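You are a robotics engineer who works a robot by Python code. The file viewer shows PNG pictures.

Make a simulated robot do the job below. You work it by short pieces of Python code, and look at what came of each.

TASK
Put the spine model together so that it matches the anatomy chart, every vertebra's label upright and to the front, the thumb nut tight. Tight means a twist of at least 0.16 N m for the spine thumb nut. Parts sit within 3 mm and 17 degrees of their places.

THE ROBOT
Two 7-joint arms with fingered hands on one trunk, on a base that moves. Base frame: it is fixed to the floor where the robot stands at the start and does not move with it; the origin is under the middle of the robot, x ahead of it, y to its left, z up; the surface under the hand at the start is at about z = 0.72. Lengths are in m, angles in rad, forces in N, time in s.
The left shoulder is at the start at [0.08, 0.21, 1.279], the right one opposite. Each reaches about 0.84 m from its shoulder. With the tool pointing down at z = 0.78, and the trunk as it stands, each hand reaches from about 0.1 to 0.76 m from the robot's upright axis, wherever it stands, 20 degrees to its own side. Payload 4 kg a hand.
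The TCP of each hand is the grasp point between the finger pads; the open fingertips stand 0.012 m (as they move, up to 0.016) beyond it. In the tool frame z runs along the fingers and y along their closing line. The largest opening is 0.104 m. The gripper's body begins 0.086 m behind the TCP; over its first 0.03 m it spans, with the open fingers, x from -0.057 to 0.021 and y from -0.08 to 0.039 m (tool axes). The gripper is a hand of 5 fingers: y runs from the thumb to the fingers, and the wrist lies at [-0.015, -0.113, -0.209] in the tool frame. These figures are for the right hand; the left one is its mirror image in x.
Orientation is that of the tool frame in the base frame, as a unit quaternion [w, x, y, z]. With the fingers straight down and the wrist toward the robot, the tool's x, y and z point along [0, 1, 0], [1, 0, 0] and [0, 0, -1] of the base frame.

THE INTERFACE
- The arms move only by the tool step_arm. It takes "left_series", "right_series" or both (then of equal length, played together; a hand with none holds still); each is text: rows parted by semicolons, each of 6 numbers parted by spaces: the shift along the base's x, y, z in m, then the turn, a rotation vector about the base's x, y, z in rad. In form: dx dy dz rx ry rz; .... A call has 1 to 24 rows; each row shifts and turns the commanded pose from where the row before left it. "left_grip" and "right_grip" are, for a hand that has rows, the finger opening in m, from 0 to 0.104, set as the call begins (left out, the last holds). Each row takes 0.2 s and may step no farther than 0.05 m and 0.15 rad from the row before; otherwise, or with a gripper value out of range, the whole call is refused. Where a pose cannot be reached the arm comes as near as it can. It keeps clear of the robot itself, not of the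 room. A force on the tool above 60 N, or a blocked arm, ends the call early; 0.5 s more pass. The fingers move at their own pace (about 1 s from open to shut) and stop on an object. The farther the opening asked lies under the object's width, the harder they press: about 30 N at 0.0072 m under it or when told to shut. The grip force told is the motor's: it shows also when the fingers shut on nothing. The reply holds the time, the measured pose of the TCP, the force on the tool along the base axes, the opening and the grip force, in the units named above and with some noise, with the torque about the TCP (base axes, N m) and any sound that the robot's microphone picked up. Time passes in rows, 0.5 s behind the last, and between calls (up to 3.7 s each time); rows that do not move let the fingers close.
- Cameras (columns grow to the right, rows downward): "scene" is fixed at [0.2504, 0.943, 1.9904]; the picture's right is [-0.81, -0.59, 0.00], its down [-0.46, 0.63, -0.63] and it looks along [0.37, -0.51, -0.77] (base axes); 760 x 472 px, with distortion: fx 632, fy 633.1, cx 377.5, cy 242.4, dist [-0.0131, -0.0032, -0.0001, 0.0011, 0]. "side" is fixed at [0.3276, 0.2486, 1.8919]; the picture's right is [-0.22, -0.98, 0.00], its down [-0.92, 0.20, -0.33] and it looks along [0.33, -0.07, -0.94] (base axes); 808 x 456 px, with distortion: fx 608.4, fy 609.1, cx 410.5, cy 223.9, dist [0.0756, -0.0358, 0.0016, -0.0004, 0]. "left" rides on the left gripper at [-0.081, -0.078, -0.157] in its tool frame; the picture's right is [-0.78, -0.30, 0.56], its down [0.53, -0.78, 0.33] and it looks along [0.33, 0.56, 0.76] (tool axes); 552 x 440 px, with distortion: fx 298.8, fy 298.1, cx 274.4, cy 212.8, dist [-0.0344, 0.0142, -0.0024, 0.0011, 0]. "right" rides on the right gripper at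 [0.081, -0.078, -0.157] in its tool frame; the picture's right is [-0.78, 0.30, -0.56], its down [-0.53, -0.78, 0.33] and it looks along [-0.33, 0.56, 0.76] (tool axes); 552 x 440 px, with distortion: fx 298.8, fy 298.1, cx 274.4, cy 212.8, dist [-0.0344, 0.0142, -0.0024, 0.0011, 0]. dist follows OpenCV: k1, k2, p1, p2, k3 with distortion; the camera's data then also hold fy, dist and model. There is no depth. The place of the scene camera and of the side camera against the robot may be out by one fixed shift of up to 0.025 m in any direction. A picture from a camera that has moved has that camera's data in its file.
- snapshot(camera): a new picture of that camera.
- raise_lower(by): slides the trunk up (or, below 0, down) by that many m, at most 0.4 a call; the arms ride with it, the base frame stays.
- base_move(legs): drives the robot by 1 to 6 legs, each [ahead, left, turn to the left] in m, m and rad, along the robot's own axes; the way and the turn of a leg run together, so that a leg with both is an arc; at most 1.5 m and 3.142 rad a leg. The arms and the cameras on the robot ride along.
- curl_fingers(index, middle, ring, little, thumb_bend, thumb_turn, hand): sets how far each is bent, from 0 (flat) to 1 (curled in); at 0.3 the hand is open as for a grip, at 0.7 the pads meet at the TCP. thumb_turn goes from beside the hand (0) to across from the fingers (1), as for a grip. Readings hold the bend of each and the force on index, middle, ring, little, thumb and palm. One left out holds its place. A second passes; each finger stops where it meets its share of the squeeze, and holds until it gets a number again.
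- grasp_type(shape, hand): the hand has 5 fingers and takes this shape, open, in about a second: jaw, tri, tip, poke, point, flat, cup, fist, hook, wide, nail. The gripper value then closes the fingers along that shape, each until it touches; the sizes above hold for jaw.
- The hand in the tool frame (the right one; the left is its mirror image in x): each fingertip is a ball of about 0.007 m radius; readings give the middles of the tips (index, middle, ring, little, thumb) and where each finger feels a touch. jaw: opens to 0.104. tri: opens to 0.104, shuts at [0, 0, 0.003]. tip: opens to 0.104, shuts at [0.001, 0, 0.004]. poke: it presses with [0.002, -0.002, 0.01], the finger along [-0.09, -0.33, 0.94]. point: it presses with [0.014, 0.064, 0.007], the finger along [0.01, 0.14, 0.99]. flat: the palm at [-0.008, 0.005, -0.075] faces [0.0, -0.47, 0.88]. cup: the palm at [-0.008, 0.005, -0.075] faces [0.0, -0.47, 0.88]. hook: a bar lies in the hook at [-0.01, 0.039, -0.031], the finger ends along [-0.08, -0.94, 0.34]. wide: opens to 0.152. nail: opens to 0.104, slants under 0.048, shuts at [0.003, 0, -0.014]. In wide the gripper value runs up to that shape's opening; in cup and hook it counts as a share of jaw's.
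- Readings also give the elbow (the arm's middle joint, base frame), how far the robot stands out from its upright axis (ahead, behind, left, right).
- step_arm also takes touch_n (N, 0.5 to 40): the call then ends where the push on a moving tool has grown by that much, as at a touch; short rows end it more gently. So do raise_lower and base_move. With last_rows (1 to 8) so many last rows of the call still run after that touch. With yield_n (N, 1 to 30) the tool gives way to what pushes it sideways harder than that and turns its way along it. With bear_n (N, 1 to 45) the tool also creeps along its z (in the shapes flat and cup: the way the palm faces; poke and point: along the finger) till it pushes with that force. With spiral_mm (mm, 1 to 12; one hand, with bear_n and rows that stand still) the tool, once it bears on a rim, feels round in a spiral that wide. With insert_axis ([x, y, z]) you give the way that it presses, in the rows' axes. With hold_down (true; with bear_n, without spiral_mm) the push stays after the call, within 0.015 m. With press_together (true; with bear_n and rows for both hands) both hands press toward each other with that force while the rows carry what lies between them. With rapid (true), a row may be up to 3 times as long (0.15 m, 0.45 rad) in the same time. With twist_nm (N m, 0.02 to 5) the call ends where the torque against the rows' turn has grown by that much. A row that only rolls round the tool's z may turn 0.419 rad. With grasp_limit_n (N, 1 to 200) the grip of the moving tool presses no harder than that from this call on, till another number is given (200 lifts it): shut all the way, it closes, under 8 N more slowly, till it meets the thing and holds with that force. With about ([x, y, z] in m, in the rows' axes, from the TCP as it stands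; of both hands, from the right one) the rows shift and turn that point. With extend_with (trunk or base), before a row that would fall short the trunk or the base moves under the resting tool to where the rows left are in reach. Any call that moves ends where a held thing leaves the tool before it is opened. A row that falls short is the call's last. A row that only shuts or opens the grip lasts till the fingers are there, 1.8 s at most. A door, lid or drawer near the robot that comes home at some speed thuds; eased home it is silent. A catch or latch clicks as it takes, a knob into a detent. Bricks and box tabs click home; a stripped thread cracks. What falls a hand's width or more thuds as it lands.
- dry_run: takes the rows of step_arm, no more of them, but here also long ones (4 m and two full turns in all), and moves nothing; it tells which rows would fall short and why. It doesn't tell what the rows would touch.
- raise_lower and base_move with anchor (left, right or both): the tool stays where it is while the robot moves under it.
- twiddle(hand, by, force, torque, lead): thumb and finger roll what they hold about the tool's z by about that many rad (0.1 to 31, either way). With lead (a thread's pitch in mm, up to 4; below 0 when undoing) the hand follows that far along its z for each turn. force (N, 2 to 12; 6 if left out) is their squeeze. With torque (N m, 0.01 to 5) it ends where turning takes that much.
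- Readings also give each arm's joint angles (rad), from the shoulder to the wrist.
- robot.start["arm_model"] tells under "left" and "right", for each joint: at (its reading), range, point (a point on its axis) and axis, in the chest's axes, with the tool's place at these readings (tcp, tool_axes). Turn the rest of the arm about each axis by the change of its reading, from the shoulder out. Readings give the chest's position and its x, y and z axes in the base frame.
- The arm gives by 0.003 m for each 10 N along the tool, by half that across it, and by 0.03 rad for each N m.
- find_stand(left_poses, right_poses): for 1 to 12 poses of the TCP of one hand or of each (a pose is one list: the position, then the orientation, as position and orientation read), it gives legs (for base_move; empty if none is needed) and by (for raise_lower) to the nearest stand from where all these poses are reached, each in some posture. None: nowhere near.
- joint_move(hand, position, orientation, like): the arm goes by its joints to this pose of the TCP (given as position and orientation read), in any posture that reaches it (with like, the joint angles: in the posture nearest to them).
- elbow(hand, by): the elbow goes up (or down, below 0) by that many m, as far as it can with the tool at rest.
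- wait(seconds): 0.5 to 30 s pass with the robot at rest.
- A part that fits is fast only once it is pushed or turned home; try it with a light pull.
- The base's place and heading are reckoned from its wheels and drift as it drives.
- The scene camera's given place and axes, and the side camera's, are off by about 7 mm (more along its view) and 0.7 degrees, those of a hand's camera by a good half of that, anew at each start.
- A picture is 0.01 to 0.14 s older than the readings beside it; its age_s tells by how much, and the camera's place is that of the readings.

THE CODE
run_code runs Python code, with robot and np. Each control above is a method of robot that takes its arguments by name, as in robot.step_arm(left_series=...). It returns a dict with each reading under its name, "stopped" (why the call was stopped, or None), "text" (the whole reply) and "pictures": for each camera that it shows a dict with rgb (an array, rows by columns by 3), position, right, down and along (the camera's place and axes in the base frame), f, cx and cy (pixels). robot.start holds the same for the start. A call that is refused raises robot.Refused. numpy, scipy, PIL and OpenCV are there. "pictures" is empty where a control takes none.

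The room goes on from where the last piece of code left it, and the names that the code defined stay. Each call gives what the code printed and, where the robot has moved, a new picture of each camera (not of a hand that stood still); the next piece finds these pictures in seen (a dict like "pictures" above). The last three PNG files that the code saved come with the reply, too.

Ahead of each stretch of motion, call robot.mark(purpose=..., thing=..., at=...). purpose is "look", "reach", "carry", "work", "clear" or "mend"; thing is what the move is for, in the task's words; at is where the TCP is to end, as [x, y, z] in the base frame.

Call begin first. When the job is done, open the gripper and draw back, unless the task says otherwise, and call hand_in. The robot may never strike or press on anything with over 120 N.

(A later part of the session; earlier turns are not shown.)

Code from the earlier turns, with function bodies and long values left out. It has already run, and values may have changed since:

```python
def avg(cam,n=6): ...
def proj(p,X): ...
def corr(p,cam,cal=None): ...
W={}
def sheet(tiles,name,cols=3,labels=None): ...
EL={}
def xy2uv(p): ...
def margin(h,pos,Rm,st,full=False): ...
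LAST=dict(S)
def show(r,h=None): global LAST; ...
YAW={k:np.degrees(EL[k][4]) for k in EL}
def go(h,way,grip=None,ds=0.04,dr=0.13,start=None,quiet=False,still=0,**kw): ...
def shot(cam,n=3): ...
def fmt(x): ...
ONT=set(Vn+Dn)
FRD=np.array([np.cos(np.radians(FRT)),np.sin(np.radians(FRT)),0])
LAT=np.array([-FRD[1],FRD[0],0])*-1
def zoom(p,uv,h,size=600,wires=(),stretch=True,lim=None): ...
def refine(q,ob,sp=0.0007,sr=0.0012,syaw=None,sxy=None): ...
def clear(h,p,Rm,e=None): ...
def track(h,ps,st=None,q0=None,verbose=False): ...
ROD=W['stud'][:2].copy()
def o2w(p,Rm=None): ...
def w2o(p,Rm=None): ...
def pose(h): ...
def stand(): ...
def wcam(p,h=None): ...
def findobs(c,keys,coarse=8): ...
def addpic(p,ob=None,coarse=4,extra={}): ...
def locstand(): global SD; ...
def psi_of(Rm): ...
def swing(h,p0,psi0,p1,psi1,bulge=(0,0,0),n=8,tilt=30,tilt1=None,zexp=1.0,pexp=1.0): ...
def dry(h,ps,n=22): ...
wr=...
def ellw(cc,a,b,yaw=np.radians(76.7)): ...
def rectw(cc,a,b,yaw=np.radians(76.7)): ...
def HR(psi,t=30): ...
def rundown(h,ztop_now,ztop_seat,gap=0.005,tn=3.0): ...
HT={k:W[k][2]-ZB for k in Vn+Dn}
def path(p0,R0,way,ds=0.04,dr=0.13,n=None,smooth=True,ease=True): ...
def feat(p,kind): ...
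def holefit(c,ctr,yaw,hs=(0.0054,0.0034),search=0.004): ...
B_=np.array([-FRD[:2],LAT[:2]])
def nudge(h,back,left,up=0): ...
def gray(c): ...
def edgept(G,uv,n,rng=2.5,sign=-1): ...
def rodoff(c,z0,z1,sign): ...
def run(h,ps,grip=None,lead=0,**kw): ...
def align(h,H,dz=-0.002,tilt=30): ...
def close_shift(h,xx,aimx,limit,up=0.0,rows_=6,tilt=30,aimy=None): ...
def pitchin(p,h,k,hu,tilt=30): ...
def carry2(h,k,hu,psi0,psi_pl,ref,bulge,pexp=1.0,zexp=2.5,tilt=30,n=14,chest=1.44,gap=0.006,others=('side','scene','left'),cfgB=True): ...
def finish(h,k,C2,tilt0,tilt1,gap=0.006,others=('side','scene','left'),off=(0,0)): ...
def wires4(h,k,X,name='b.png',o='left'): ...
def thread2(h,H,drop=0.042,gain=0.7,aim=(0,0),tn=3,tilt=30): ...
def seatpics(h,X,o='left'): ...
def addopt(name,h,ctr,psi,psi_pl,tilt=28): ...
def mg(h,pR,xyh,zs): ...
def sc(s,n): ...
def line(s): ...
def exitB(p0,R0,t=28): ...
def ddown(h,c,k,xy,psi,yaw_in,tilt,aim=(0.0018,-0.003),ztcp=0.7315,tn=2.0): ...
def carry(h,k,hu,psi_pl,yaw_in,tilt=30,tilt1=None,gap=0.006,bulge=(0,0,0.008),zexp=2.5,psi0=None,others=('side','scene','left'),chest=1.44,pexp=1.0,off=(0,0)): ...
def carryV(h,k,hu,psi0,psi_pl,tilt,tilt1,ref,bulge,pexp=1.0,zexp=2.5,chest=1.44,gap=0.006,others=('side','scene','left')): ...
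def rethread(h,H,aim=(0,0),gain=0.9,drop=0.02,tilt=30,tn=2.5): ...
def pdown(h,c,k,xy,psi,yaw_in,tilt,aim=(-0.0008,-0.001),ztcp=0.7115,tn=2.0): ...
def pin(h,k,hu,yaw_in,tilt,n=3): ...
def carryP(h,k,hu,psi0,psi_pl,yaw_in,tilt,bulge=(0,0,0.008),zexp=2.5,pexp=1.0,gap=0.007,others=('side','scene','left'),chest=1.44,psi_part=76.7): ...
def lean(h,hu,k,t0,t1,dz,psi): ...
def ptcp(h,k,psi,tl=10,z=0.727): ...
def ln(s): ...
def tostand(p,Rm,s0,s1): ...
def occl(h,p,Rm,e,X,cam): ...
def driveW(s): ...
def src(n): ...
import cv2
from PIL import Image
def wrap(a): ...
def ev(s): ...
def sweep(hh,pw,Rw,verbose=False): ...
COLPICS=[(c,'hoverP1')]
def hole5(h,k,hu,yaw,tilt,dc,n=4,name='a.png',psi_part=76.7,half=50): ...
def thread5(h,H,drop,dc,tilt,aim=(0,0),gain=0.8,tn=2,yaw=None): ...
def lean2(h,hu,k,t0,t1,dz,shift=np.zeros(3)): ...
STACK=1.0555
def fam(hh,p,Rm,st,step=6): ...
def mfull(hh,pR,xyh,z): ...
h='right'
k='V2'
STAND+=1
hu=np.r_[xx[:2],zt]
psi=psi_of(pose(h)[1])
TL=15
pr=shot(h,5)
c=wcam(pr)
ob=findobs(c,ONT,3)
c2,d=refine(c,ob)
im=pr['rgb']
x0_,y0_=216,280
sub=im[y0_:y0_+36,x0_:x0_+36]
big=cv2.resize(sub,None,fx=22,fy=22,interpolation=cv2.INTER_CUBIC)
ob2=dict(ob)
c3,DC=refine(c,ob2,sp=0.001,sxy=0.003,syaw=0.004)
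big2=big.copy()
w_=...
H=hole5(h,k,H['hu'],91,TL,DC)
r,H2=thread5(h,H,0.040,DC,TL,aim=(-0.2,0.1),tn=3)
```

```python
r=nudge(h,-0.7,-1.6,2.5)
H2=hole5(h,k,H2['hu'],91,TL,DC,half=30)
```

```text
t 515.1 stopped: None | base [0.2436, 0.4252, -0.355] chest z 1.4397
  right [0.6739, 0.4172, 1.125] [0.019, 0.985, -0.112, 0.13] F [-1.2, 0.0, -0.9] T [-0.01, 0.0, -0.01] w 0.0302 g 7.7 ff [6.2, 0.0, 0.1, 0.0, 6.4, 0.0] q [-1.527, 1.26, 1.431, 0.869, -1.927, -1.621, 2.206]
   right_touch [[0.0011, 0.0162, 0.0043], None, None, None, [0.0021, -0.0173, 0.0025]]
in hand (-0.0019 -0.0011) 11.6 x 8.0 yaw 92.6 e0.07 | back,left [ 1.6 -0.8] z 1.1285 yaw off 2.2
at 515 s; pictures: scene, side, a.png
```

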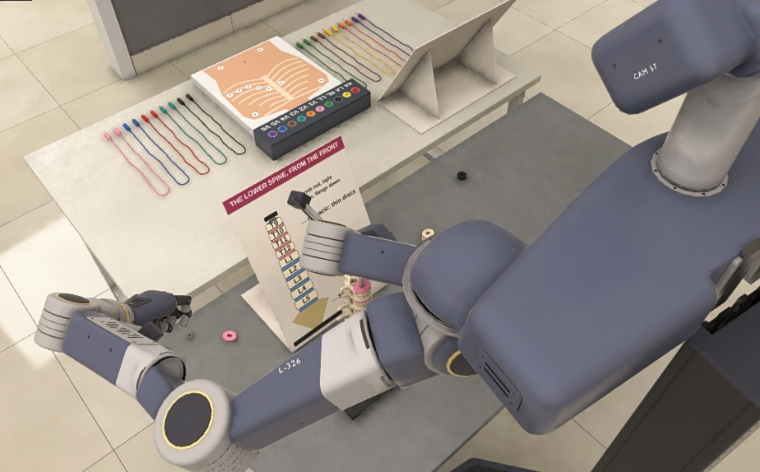

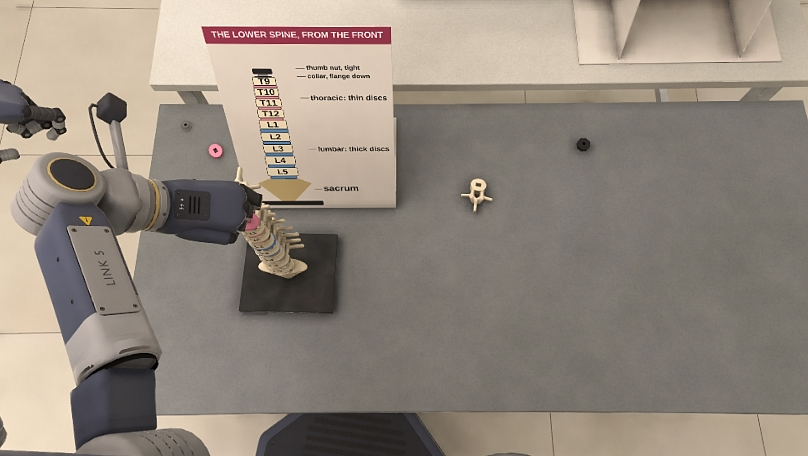

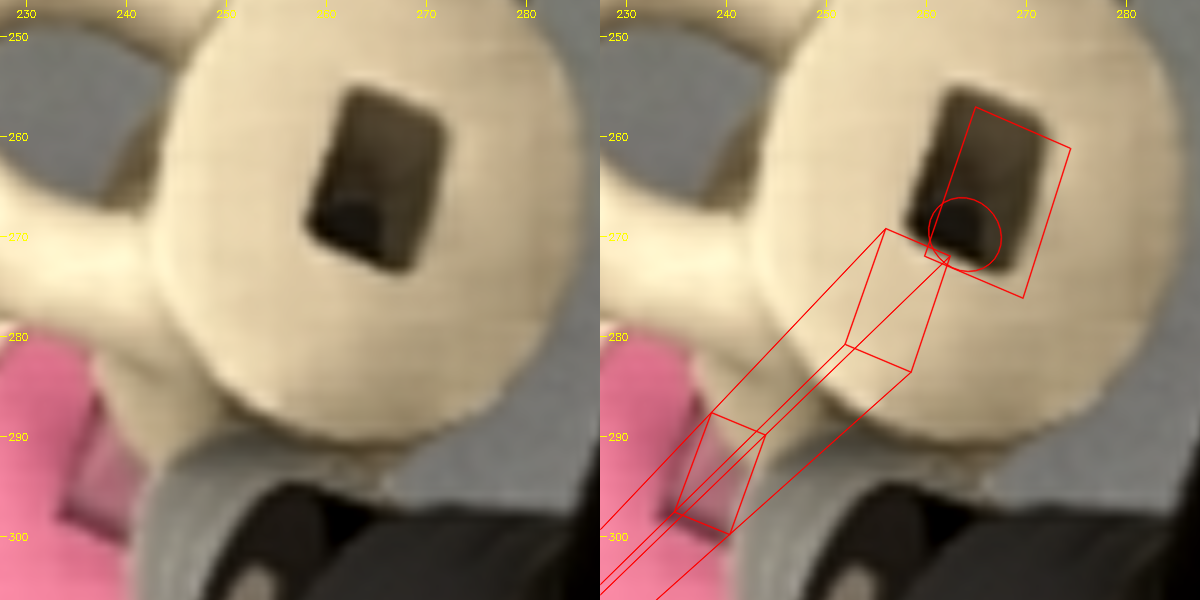

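```python
p,Rm=pose(h); d=FRD*0.0011
r=go(h,[(p+d+[0,0,-0.001],Rm),(p+d+[0,0,-0.018],Rm)],ds=0.004,touch_n=3); print('down',p[2]-pose(h)[0][2],(B_@(pose(h)[0]-p)[:2]*1000).round(1))
H2=hole5(h,k,H2['hu'],91,TL,DC,half=30)
```

```text
t 517.3 stopped: None | base [0.2436, 0.4253, -0.355] chest z 1.4396
  right [0.6738, 0.4179, 1.1072] [0.019, 0.985, -0.111, 0.13] F [-0.5, 2.0, -0.6] T [0.0, -0.02, 0.03] w 0.0299 g 6.9 ff [5.8, 0.0, 0.0, 0.0, 6.9, 0.0] q [-1.52, 1.229, 1.435, 0.846, -1.904, -1.606, 2.232]
   right_touch [[0.0008, 0.0152, 0.0034], None, None, None, [0.0012, -0.0181, 0.0026]]
down 0.017800000000000038 [-0.3  0.7]
in hand (-0.0019 -0.0008) 12.5 x 8.1 yaw 90.9 e0.14 | back,left [ 1.4 -0.5] z 1.1107 yaw off 0.5
at 517 s; pictures: scene, right, side, a.png
```

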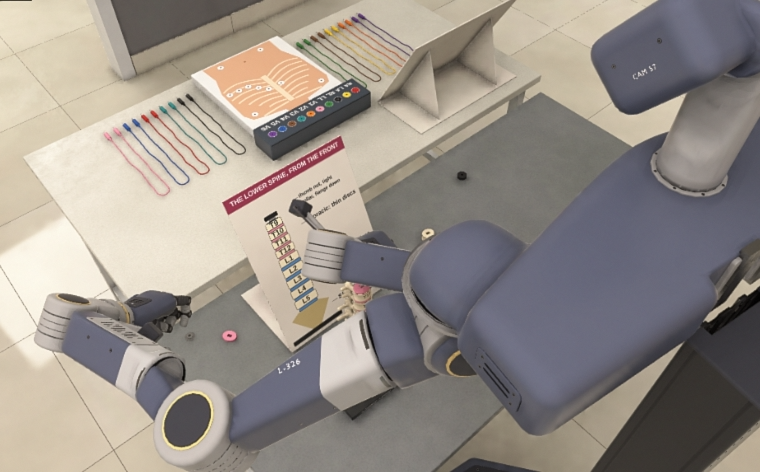

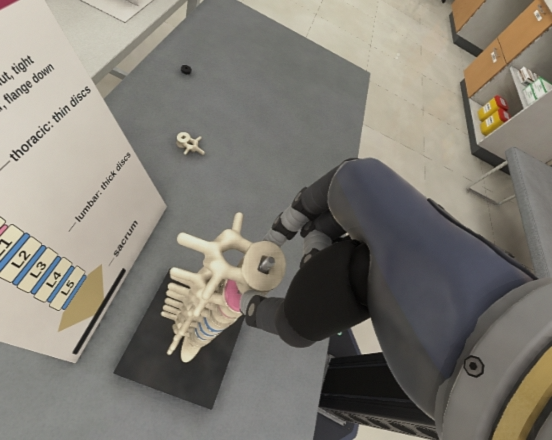

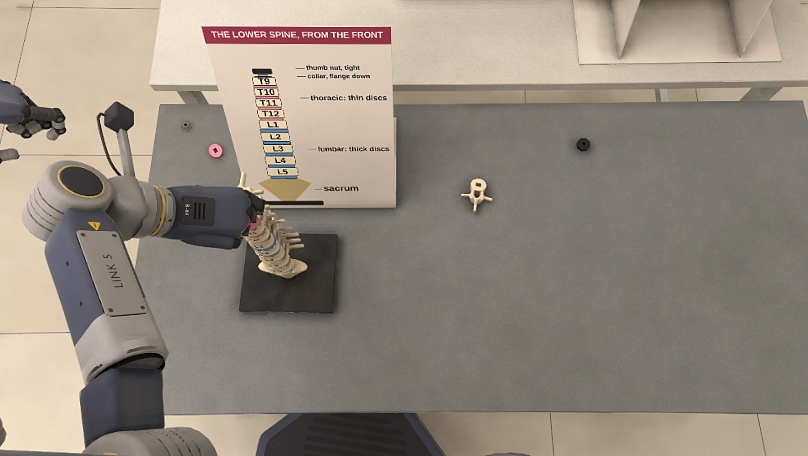

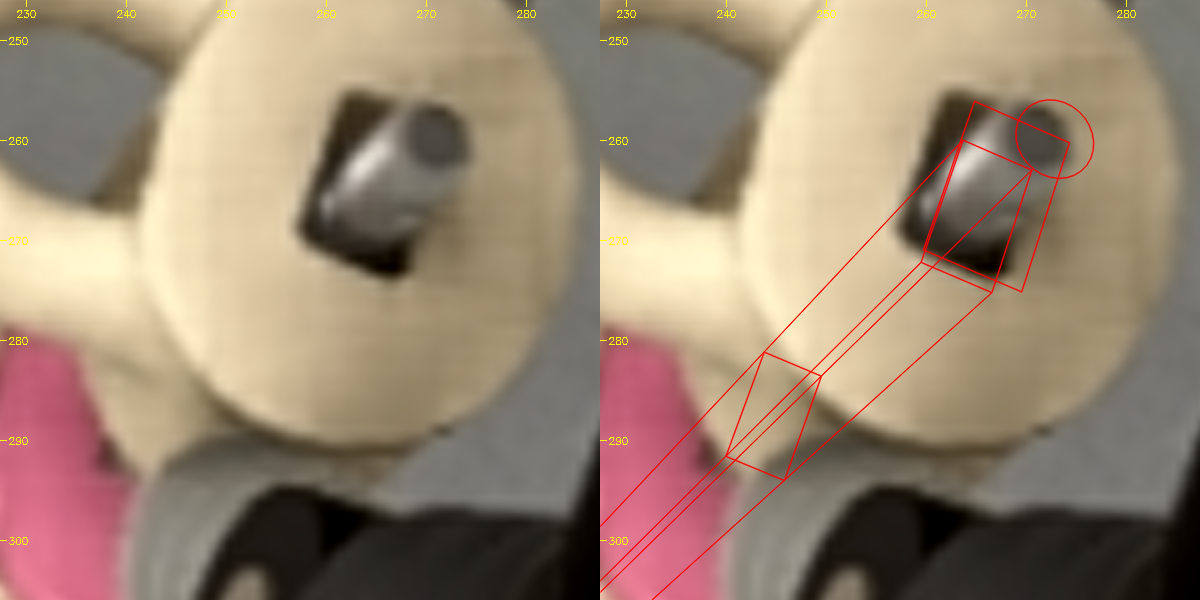

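```python
r=rundown(h,H2['X'][2],STACK+HT[k])
p_=shot(h,3); sheet([zoom(p_,(260,270),70)],'a.png',1)
```

```text
clearance at the seat [0.0036 0.277  0.3523] other arm [0.2896 0.2231 0.3147] chest then 1.405333897652187
t 518.3 stopped: None | base [0.2436, 0.4253, -0.355] chest z 1.412
  right [0.6732, 0.4177, 1.0781] [0.019, 0.985, -0.111, 0.131] F [-0.1, 1.5, 0.5] T [-0.04, 0.0, 0.02] w 0.0299 g 6.7 ff [5.7, 0.0, 0.1, 0.1, 7.2, 0.0] q [-1.52, 1.236, 1.447, 0.845, -1.916, -1.6, 2.238]
   right_touch [[0.001, 0.016, 0.004], None, None, None, [0.0009, -0.019, 0.0029]]
t 519.4 stopped: the force on the tool changed by as much as was asked; the commanded pose is now the measured one | base [0.2436, 0.4252, -0.355] chest z 1.4086
  right [0.6729, 0.4184, 1.0741] [0.019, 0.985, -0.111, 0.13] F [-0.5, 2.4, 1.9] T [-0.02, 0.05, 0.02] w 0.0301 g 7.1 ff [5.8, 0.0, 0.0, 0.0, 7.4, 0.1] q [-1.52, 1.232, 1.447, 0.843, -1.913, -1.599, 2.238]
   right_touch [[0.0006, 0.0163, 0.0046], None, None, None, [0.0005, -0.019, 0.0033]]
top of part at 1.0776475840696749 expected 1.0764814817218618
at 519 s; pictures: scene, right, left, side, a.png
```

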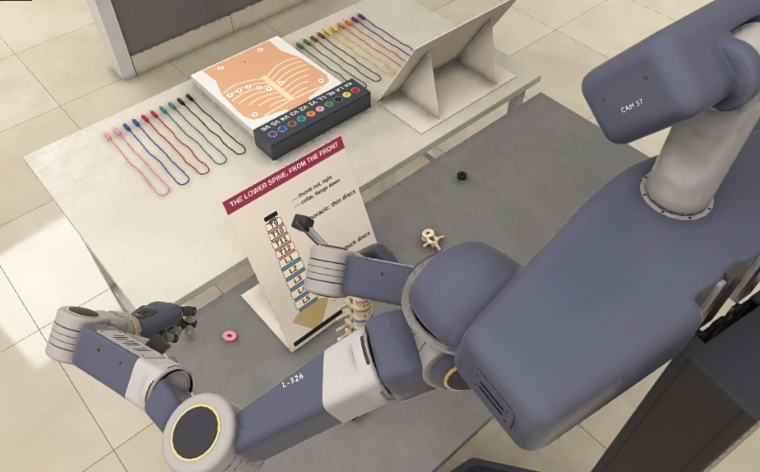

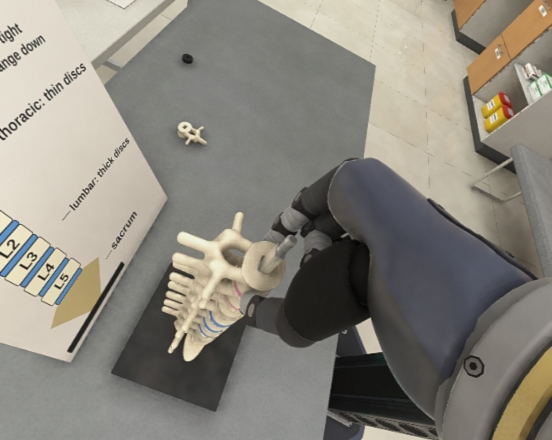

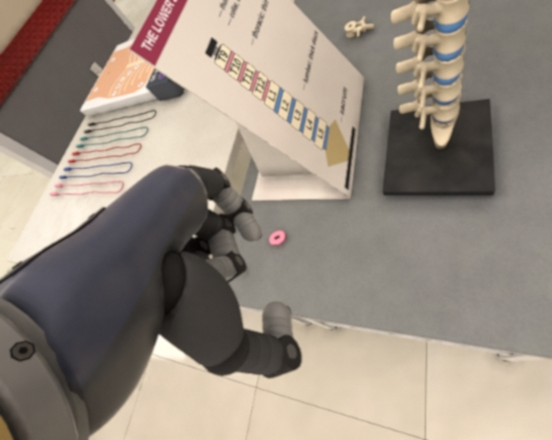

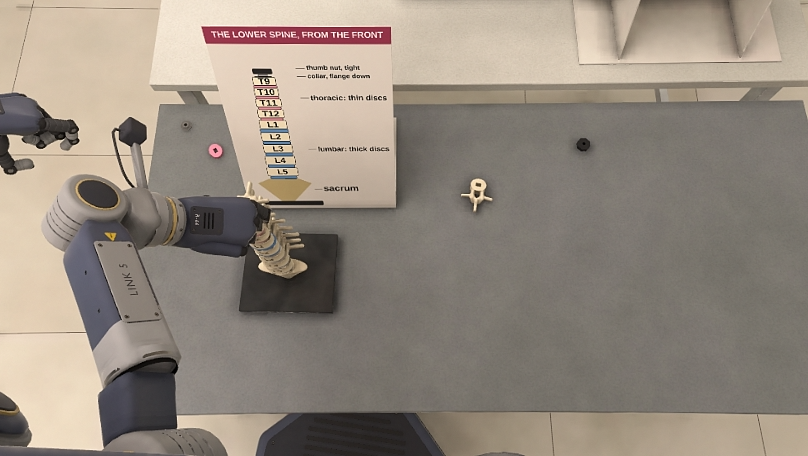

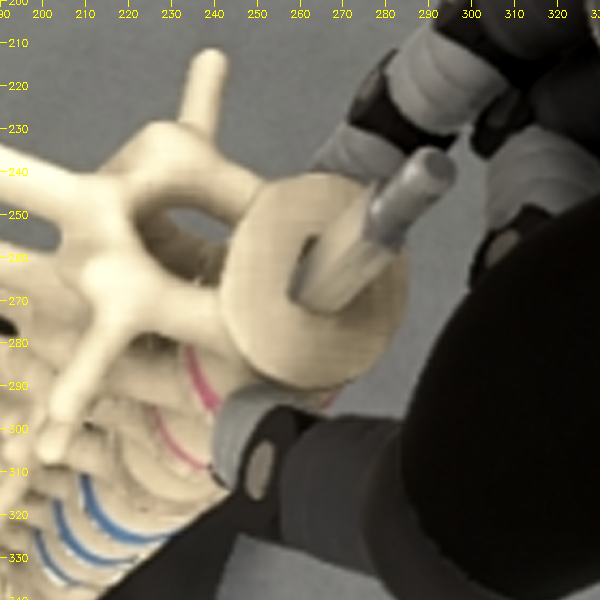

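```python
STACK=1.0768
st=stand(); print(st,xy2uv(st[:2]))
for f in (0.10,0.115,0.13):
    s_=(st[0]+f*np.cos(st[2]),st[1]+f*np.sin(st[2])); uv=xy2uv(s_); o_=ev((uv[0],uv[1],np.degrees(st[2]))); print(f,uv.round(3),{a:b for a,b in o_.items() if a[0] not in('P1','V2')})
F_=0.12; s1=(st[0]+F_*np.cos(st[2]),st[1]+F_*np.sin(st[2]),st[2])
p0,R0=pose('right')
ex=[(p0+[0,0,0.016]+FRD*0.002,R0),(p0+[0,0,0.036]+FRD*0.016,R0),(p0+[0,0,0.052]+FRD*0.026-LAT*0.012,R0),(p0+[0,0,0.058]+FRD*0.028-LAT*0.06,R0)]
PR=(np.array([0.76,-0.03,st[3]-0.27]),HR(-112,10)); pr0=tostand(*PR,s1,st)
sw=swing('right',ex[-1][0],psi_of(R0),pr0[0],psi_of(pr0[1]),n=8,tilt=15,tilt1=10,bulge=(0.05,0,0))
ps=path(p0,R0,ex+sw); print(track('right',ps[1:],verbose=True)); print(dry('right',ps))
pl1=tostand(*pose('left'),st,s1); print(pl1[0],clear('left',*pl1))
```

```text
(np.float64(0.24350680906013347), np.float64(0.42727250379134346), np.float64(-0.3651803845059545), 1.4086) [0.1387 0.4718]
0.1 [0.238 0.459] {('P2', 'left', -71, 167): (np.float64(0.25), 1.15), ('V4', 'right', -112, 77): (np.float64(0.83), 1.15), ('collar', 'left'): (np.float64(0.69), 1.15, 0), ('nut', 'right'): (np.float64(0.27), 1.15, -60)}
0.115 [0.253 0.457] {('P2', 'left', -71, 167): (np.float64(0.36), 1.15), ('V4', 'right', 68, -103): (np.float64(0.02), 1.15), ('V4', 'right', -112, 77): (np.float64(0.76), 1.15), ('collar', 'left'): (np.float64(0.76), 1.15, 0), ('nut', 'right'): (np.float64(0.4), 1.15, -60)}
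0.13 [0.268 0.455] {('P2', 'left', -71, 167): (np.float64(0.4), 1.15), ('V4', 'right', 68, -103): (np.float64(0.06), 1.15), ('V4', 'right', -112, 77): (np.float64(0.48), 1.22), ('collar', 'left'): (np.float64(0.83), 1.15, 0), ('nut', 'right'): (np.float64(0.5), 1.15, -60)}
[0.67  0.417 1.085] [-1.52  1.25  1.45  0.84 -1.93 -1.62  2.24] [0.34 0.47 1.31] [0.011 0.285 0.364]
[0.66  0.415 1.104] [-1.57  1.28  1.45  0.93 -1.94 -1.63  2.19] [0.33 0.48 1.32] [0.02  0.302 0.383]
[0.644 0.396 1.123] [-1.65  1.29  1.46  1.09 -1.96 -1.61  2.09] [0.31 0.48 1.32] [0.019 0.321 0.403]
[0.639 0.365 1.131] [-1.67  1.29  1.47  1.23 -1.97 -1.56  1.99] [0.3  0.49 1.32] [0.024 0.323 0.41 ]
[0.649 0.331 1.133] [-1.62  1.29  1.48  1.29 -1.96 -1.52  1.9 ] [0.31 0.48 1.32] [0.038 0.308 0.412]
[0.664 0.297 1.133] [-1.54  1.29  1.48  1.3  -1.95 -1.48  1.83] [0.33 0.48 1.32] [0.065 0.287 0.413]
[0.676 0.262 1.134] [-1.46  1.29  1.48  1.32 -1.94 -1.44  1.76] [0.36 0.47 1.32] [0.099 0.269 0.414]
[0.684 0.225 1.134] [-1.38  1.29  1.48  1.33 -1.93 -1.4   1.69] [0.38 0.46 1.32] [0.136 0.255 0.414]
[0.688 0.188 1.135] [-1.3   1.29  1.48  1.35 -1.92 -1.36  1.62] [0.4  0.45 1.32] [0.165 0.243 0.415]
[0.688 0.151 1.136] [-1.23  1.29  1.49  1.37 -1.9  -1.33  1.55] [0.41 0.43 1.32] [0.183 0.236 0.416]
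[0.682 0.114 1.137] [-1.16  1.29  1.49  1.4  -1.88 -1.29  1.47] [0.43 0.42 1.32] [0.195 0.237 0.417]
[0.673 0.077 1.137] [-1.09  1.29  1.49  1.44 -1.85 -1.25  1.38] [0.44 0.41 1.32] [0.207 0.247 0.417]
[0.661 0.042 1.138] [-1.02  1.29  1.5   1.47 -1.83 -1.22  1.29] [0.46 0.39 1.32] [0.214 0.265 0.418]
[0.652 0.021 1.138] [-0.98  1.29  1.5   1.49 -1.81 -1.19  1.24] [0.47 0.39 1.32] [0.219 0.278 0.419]
[0.648 0.013 1.139] [-0.96  1.29  1.5   1.5  -1.8  -1.19  1.22] [0.47 0.38 1.32] [0.219 0.284 0.419]
('margin 0.20 jump 0.17', array([-0.96,  1.29,  1.5 ,  1.5 , -1.8 , -1.19,  1.22]), 'rod,chart,table', array([0.011, 0.236, 0.364]))
every row is in reach
[0.9615 0.6543 1.0359] [0.3417 0.1543 0.3159]
at 519 s; pictures: scene, side
```

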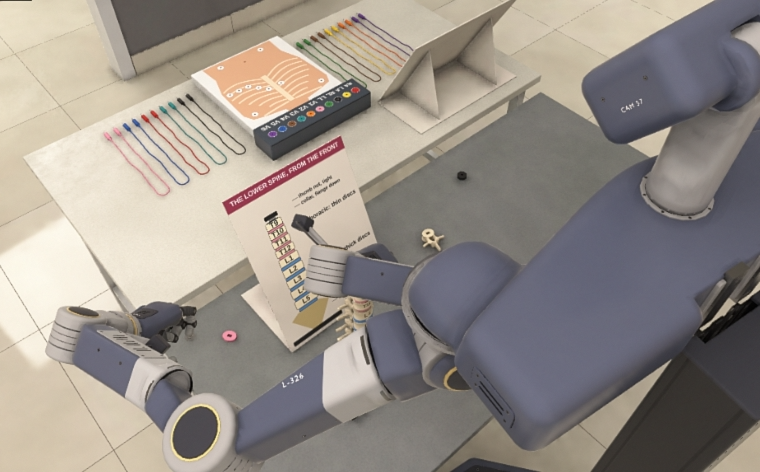

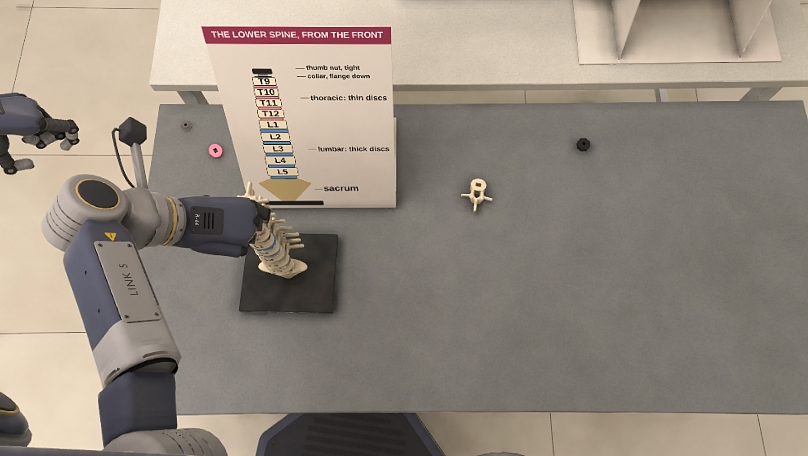

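```python
PR=(np.array([0.72,-0.14,st[3]-0.31]),HR(-105,10)); pr0=tostand(*PR,s1,st)
sw=swing('right',ex[-1][0],psi_of(R0),pr0[0],psi_of(pr0[1]),n=8,tilt=15,tilt1=10,bulge=(0.05,0,0.01),zexp=0.6)
ps=path(p0,R0,ex+sw); print(track('right',ps[1:])); print(dry('right',ps))
robot.mark(purpose='clear',thing='vertebra T10',at=[float(v) for v in w2o(pr0[0])])
r=run('right',path(p0,R0,ex,ds=0.02,ease=False),grip=0.05,lead=2)
if not r['stopped']:
    r=go('right',swing('right',pose('right')[0],psi_of(R0),pr0[0],psi_of(pr0[1]),n=8,tilt=15,tilt1=10,bulge=(0.05,0,0.01),zexp=0.6))
e1=tostand(o2w(LAST['right_elbow']),np.eye(3),st,s1)[0]; pr1=tostand(*pose('right'),st,s1); print(e1,[clear('right',pr1[0]+[0,0,z],pr1[1],e1+[0,0,z]) for z in (0,-0.25)])
pc_=corr(avg('scene',6),'scene'); ps_=corr(avg('side',6),'side')
sheet([zoom(pc_,proj(pc_,[*ROD,1.06])[0],30),zoom(ps_,proj(ps_,[*ROD,1.06])[0],36)],'a.png',2)
```

```text
('margin 0.20 jump 0.18', array([-0.7 ,  1.21,  1.59,  1.54, -1.51, -0.94,  0.78]), 'rod,chart,table', array([0.012, 0.251, 0.365]))
every row is in reach
t 522.3 stopped: None | base [0.2436, 0.4252, -0.355] chest z 1.4089
  right [0.631, 0.365, 1.1306] [0.017, 0.985, -0.111, 0.13] F [-0.8, 0.6, 0.0] T [-0.01, 0.0, 0.01] w 0.0492 g 0.1 ff [0.0, 0.0, 0.0, 0.0, 0.1, 0.0] q [-1.71, 1.258, 1.443, 1.295, -1.929, -1.58, 1.951]
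t 526.2 stopped: None | base [0.2436, 0.4252, -0.355] chest z 1.4075
  right [0.6152, -0.093, 1.0988] [0.013, 0.988, -0.127, 0.09] F [-0.7, -0.1, 0.1] T [0.0, -0.01, -0.02] w 0.0492 g 0.0 ff [0.0, 0.0, 0.0, 0.1, 0.0, 0.0] q [-0.709, 1.229, 1.602, 1.557, -1.515, -0.923, 0.77]
[0.6125 0.2727 1.3102] [array([0.1835, 0.291 , 0.3788]), array([0.0981, 0.1859, 0.1288])]
at 526 s; pictures: scene, right, side, a.png
```

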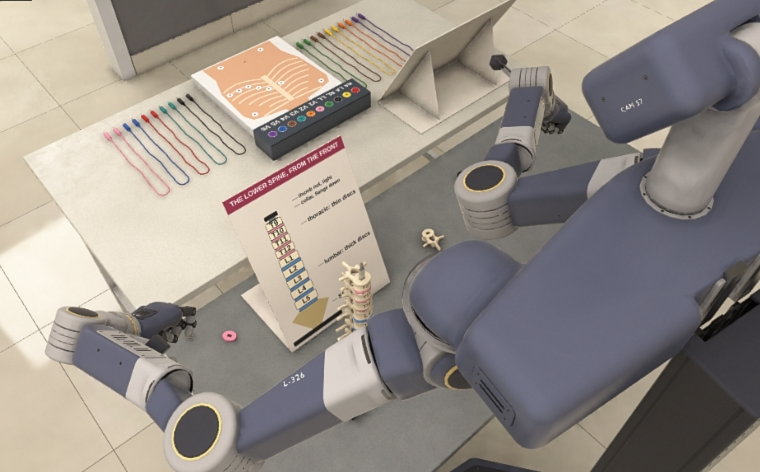

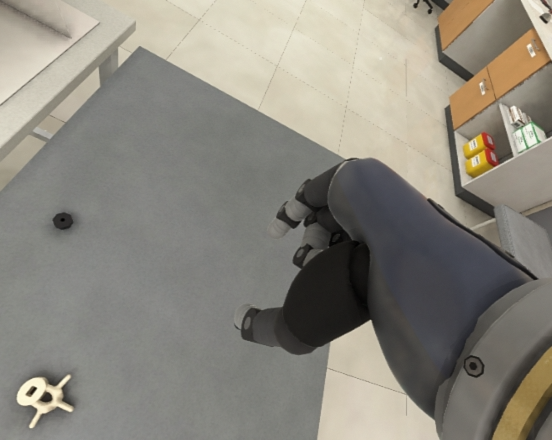

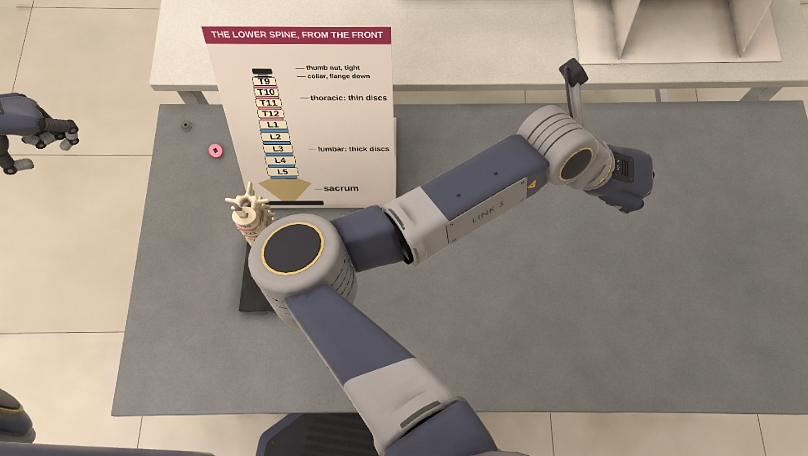

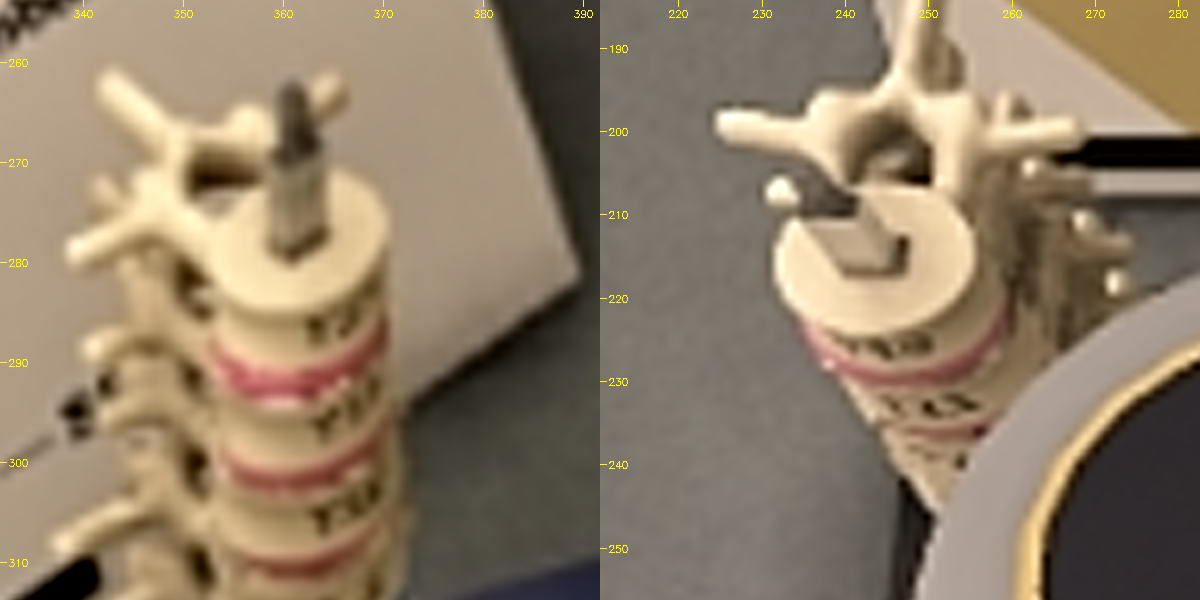

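```python
h='left'; k='P2'; psi=-71.4
pg,Rg=ptcp(h,k,psi,10)
robot.mark(purpose='reach',thing='pink disc',at=[float(v) for v in w2o(pg)])
r=robot.base_move(legs=[[0.12,0,0]]); show(r); STAND+=1
pl=shot('left',4); pr=shot('right',4)
cl=wcam(pl); print(proj(cl,W['collar']))
print(addpic(pl,coarse=10)); print(addpic(pr,coarse=10)); c=locstand(); st=stand(); print(st)
for z in (1.15,1.17,1.19): print(z,margin(h,pg,Rg,(*st[:3],z),True))
ZC=1.16; dz=ZC-st[3]
p0,R0=pose(h); hov=np.r_[pg[:2],0.752]
ps=path(p0+[0,0,dz],R0,[(hov+[0,0.01,0.02],Rg),(hov,Rg),(pg,Rg)]); print(track(h,ps[1:],st=(*st[:3],ZC),verbose=True))
for hh in('left','right'):
    p,Rm=pose(hh); print(hh,np.min([clear(hh,p+[0,0,z],Rm,o2w(LAST[hh+'_elbow'])+[0,0,z]) for z in np.linspace(0,dz,6)],0))
print(dry(h,[(p-[0,0,dz],Rm) for p,Rm in ps]))
```

```text
t 528.2 stopped: None | base [0.3573, 0.3847, -0.353] chest z 1.407
  left [0.9621, 0.6607, 1.035] [0.014, 0.981, 0.173, -0.086] F [0.1, 0.3, -0.4] T [0.0, 0.01, 0.01] w 0.0431 g 0.0 ff [0.1, 0.0, 0.0, 0.1, 0.0, 0.1] q [1.227, 1.215, -1.524, 0.77, 1.965, -1.37, -1.393]
  right [0.7321, -0.1364, 1.0982] [0.012, 0.988, -0.124, 0.087] F [-0.7, 0.4, -0.8] T [0.0, 0.0, -0.01] w 0.0492 g 0.0 ff [0.0, 0.0, 0.0, 0.0, 0.0, 0.0] q [-0.709, 1.229, 1.602, 1.557, -1.515, -0.923, 0.77]
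[[297.8595 285.2481]]
{'V4': (array([404.0055,  15.1815]), 0.3), 'P2': (array([339.1347, 249.749 ]), 0.3)}
{}
drift [ 0.0009 -0.0033 -0.0142] last pic [ 0.     -0.     -0.0004  0.0011 -0.0002 -0.    ] ['V4', 'P2'] rms 0.30
(np.float64(0.3578185111199517), np.float64(0.38591861081246626), np.float64(-0.36722752802309927), 1.407)
1.15 (np.float64(0.41752918911933534), array([ 0.2122,  1.2162,  1.8818,  0.6675, -0.9971, -1.4642, -1.9266]), array([0.7841, 0.491 , 1.0516]))
1.17 (np.float64(0.3393695886985092), array([ 0.2481,  1.1739,  1.8785,  0.5894, -0.9888, -1.4207, -1.915 ]), array([0.7817, 0.5015, 1.0596]))
1.19 (np.float64(0.2460682769080863), array([ 0.2928,  1.1301,  1.8685,  0.4961, -0.9837, -1.3732, -1.8967]), array([0.7786, 0.5141, 1.0673]))
[0.968 0.642 0.786] [ 1.18  1.21 -1.53  0.74  1.97 -1.35 -1.39] [0.69 0.77 1.05] [0.294 0.152 0.066]
[0.973 0.619 0.783] [ 1.15  1.2  -1.54  0.77  1.97 -1.31 -1.34] [0.69 0.76 1.05] [0.288 0.136 0.063]
[0.979 0.582 0.778] [ 1.09  1.19 -1.55  0.79  1.97 -1.26 -1.28] [0.7  0.75 1.05] [0.277 0.116 0.058]
[0.984 0.55  0.767] [ 1.03  1.17 -1.55  0.79  1.96 -1.2  -1.25] [0.71 0.74 1.04] [0.263 0.107 0.047]
[0.987 0.531 0.743] [ 0.97  1.13 -1.56  0.73  1.97 -1.16 -1.27] [0.72 0.72 1.03] [0.249 0.105 0.023]
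[0.987 0.528 0.722] [ 0.93  1.1  -1.56  0.67  1.98 -1.14 -1.32] [0.72 0.71 1.02] [0.24  0.102 0.002]
[0.987 0.528 0.713] [ 0.91  1.09 -1.56  0.63  1.98 -1.13 -1.35] [0.72 0.71 1.02] [ 0.236  0.101 -0.007]
('margin 0.60 jump 0.07', array([ 0.91,  1.09, -1.56,  0.63,  1.98, -1.13, -1.35]), 'rod,chart,table', array([ 0.236,  0.101, -0.007]))
left [0.3002 0.148  0.068 ]
right [0.0951 0.1822 0.1312]
every row is in reach
at 528 s; pictures: scene, right, left, side
```

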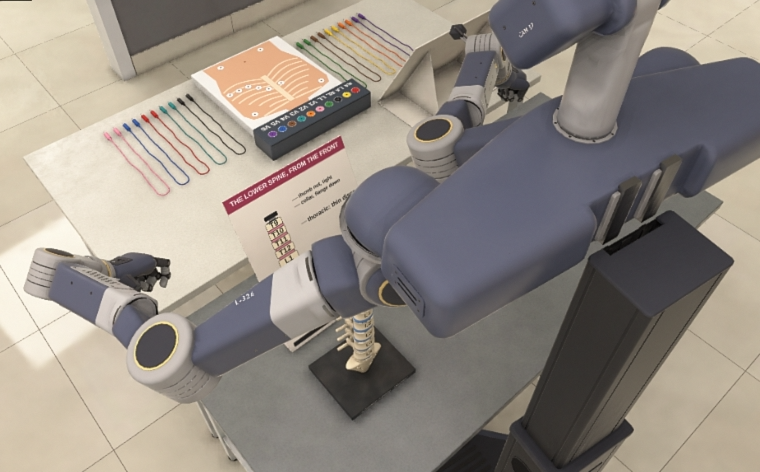

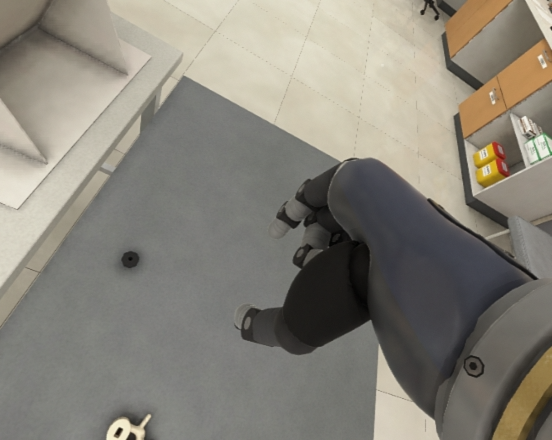

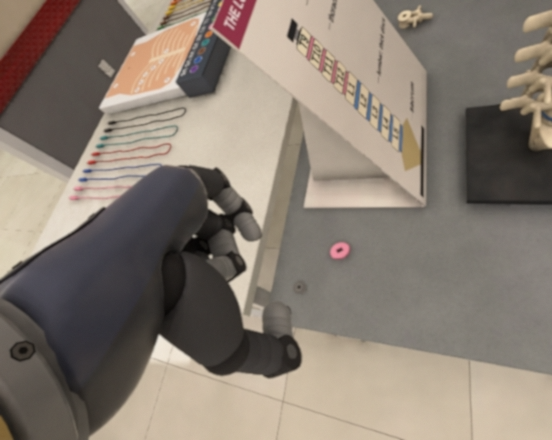

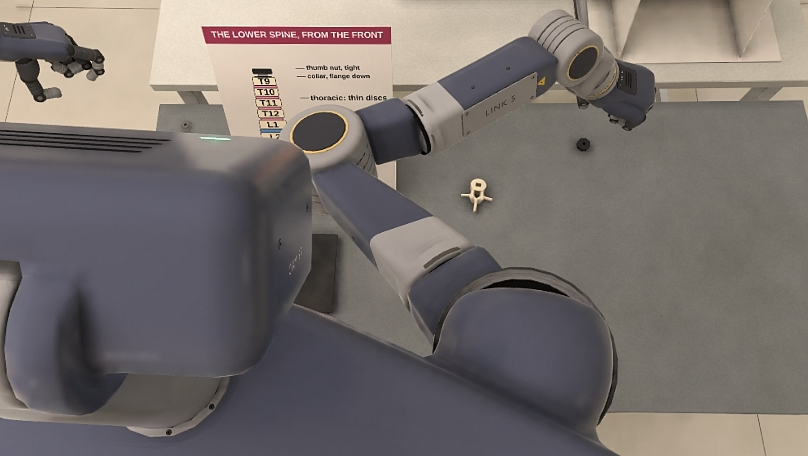

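```python
r=robot.raise_lower(by=float(1.165-LAST['chest position'][2])); show(r,h)
if not r['stopped']:
    r=go(h,[(hov+[0,0.006,0.014],Rg),(hov,Rg)],grip=0.038,ds=0.03)
    p_=shot(h,5); c=wcam(p_); ob=findobs(c,ONT,6); c,d=refine(c,ob); print(d,list(ob))
    x,s_,e=holefit(c,W[k],np.radians(YAW[k])); print(fmt(x),s_,e,W[k])
    sheet([zoom(c,proj(c,[x[0],x[1],W[k][2]])[0],45,wires=[ellw([x[0],x[1],W[k][2]],EL[k][2],EL[k][3],x[4])])],'a.png',1)
```

```text
t 531.7 stopped: None | base [0.3572, 0.3847, -0.353] chest z 1.1645
  left [0.9601, 0.6615, 0.7933] [0.014, 0.981, 0.173, -0.085] F [-0.5, 0.6, 0.1] T [0.01, 0.0, 0.0] w 0.0431 g 0.0 ff [0.0, 0.0, 0.1, 0.0, 0.1, 0.0] q [1.225, 1.218, -1.527, 0.77, 1.969, -1.368, -1.391]
t 533.5 stopped: None | base [0.3572, 0.3847, -0.353] chest z 1.1647
  left [0.9858, 0.5333, 0.7512] [0.013, 0.982, 0.168, -0.087] F [-0.1, -0.2, 0.1] T [0.03, -0.01, 0.0] w 0.0385 g 0.0 ff [0.0, 0.1, 0.0, 0.1, 0.0, 0.1] q [0.986, 1.127, -1.536, 0.778, 1.922, -1.162, -1.23]
[-0.0001 -0.0002  0.     -0.0001  0.     -0.0001] ['P2']
(0.9873 0.5287) 11.2 x 7.2 yaw 19.6 96.82685 0.041697067542680044 [0.9873 0.5286 0.7247]
at 533 s; pictures: scene, right, left, side, a.png
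```

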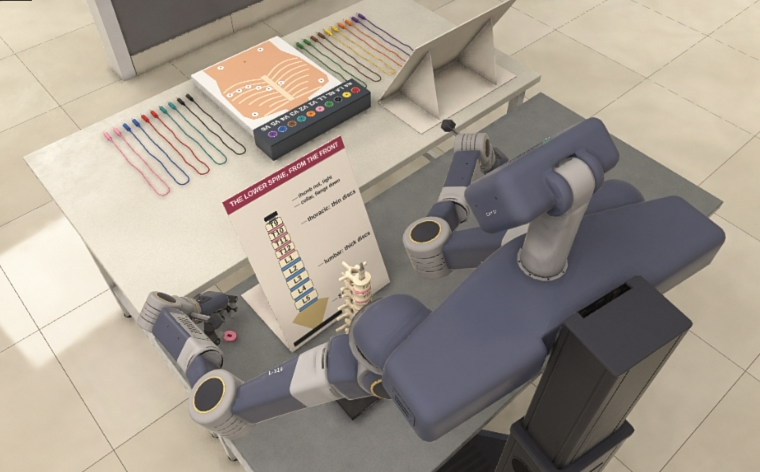

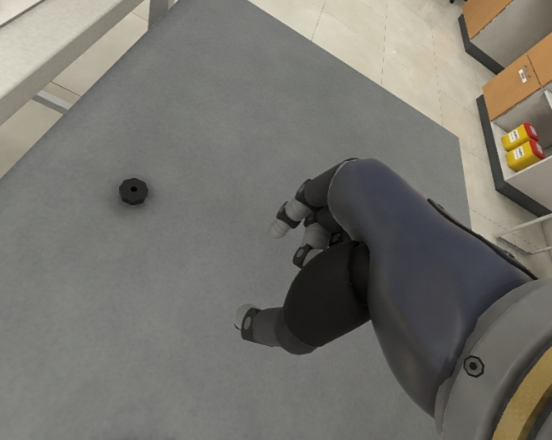

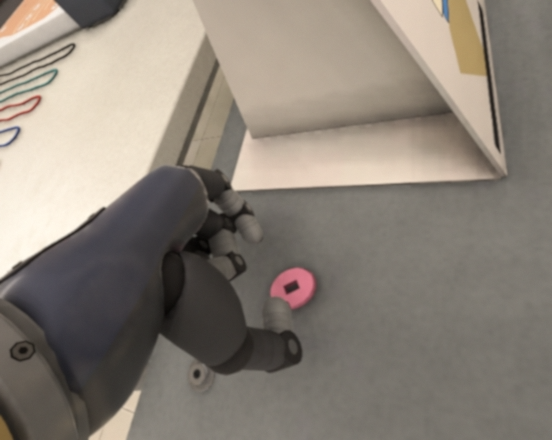

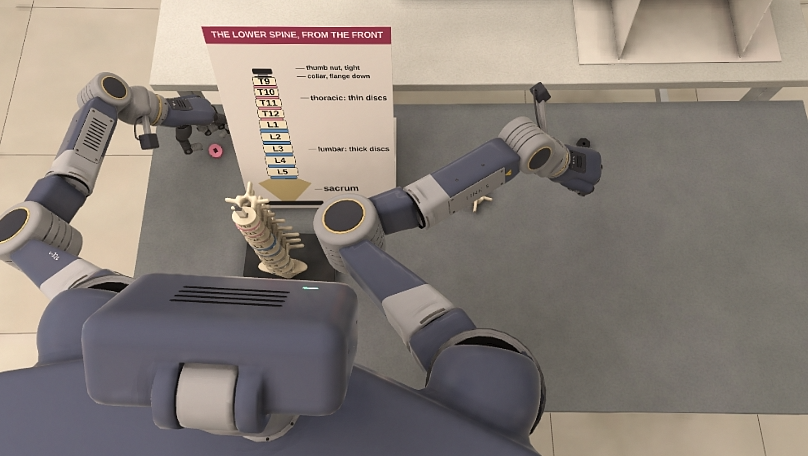

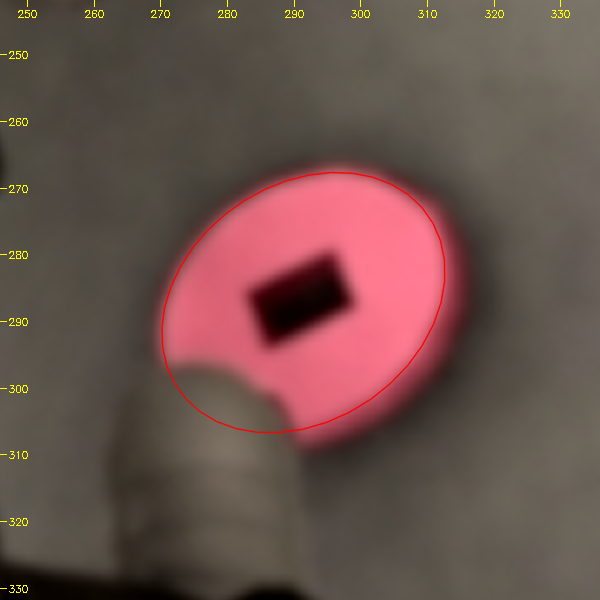

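```python
COLPICS.append((c,'hoverP2')); NUTPICS=[wcam(shot('right',8))]
psi=-70.7
r,pa_,xx,zt=pdown(h,c,k,x[:2],psi,0,10,aim=(-0.0014,-0.001))
cn=NUTPICS[0]; uv=proj(cn,W['nut'])[0]; print(uv)
sub=cn['rgb'][int(uv[1])-22:int(uv[1])+26,int(uv[0])-24:int(uv[0])+24]; Image.fromarray(cv2.resize(np.clip((sub/255.)**0.5*420-60,0,255).astype(np.uint8),None,fx=14,fy=14,interpolation=cv2.INTER_CUBIC)).save('b.png')
```

```text
t 536.7 stopped: None | base [0.3571, 0.3847, -0.353] chest z 1.1647
  left [0.9832, 0.5368, 0.7132] [0.018, 0.981, 0.172, -0.085] F [-0.1, -0.1, 0.6] T [-0.01, -0.01, -0.01] w 0.0385 g 0.0 ff [0.1, 0.0, 0.1, 0.0, 0.5, 0.1] q [0.953, 1.056, -1.504, 0.672, 1.909, -1.138, -1.33]
   left_touch [None, None, None, None, [0.0027, -0.0285, -0.0083]]
   a touch in row 12; it went on from row 13 
target [0.9864 0.5274 0.7113] at [0.9858 0.5291 0.7132] [-0.0019, 0.0261, -0.0138] [-0.0009, -0.0267, -0.0154]
in hand (-0.0014 0.0011) 10.8 x 6.8 yaw 0.7 zt 0.011512559915543674
[132.8003 187.681 ]
at 537 s; pictures: scene, left, side, a.png, b.png
```

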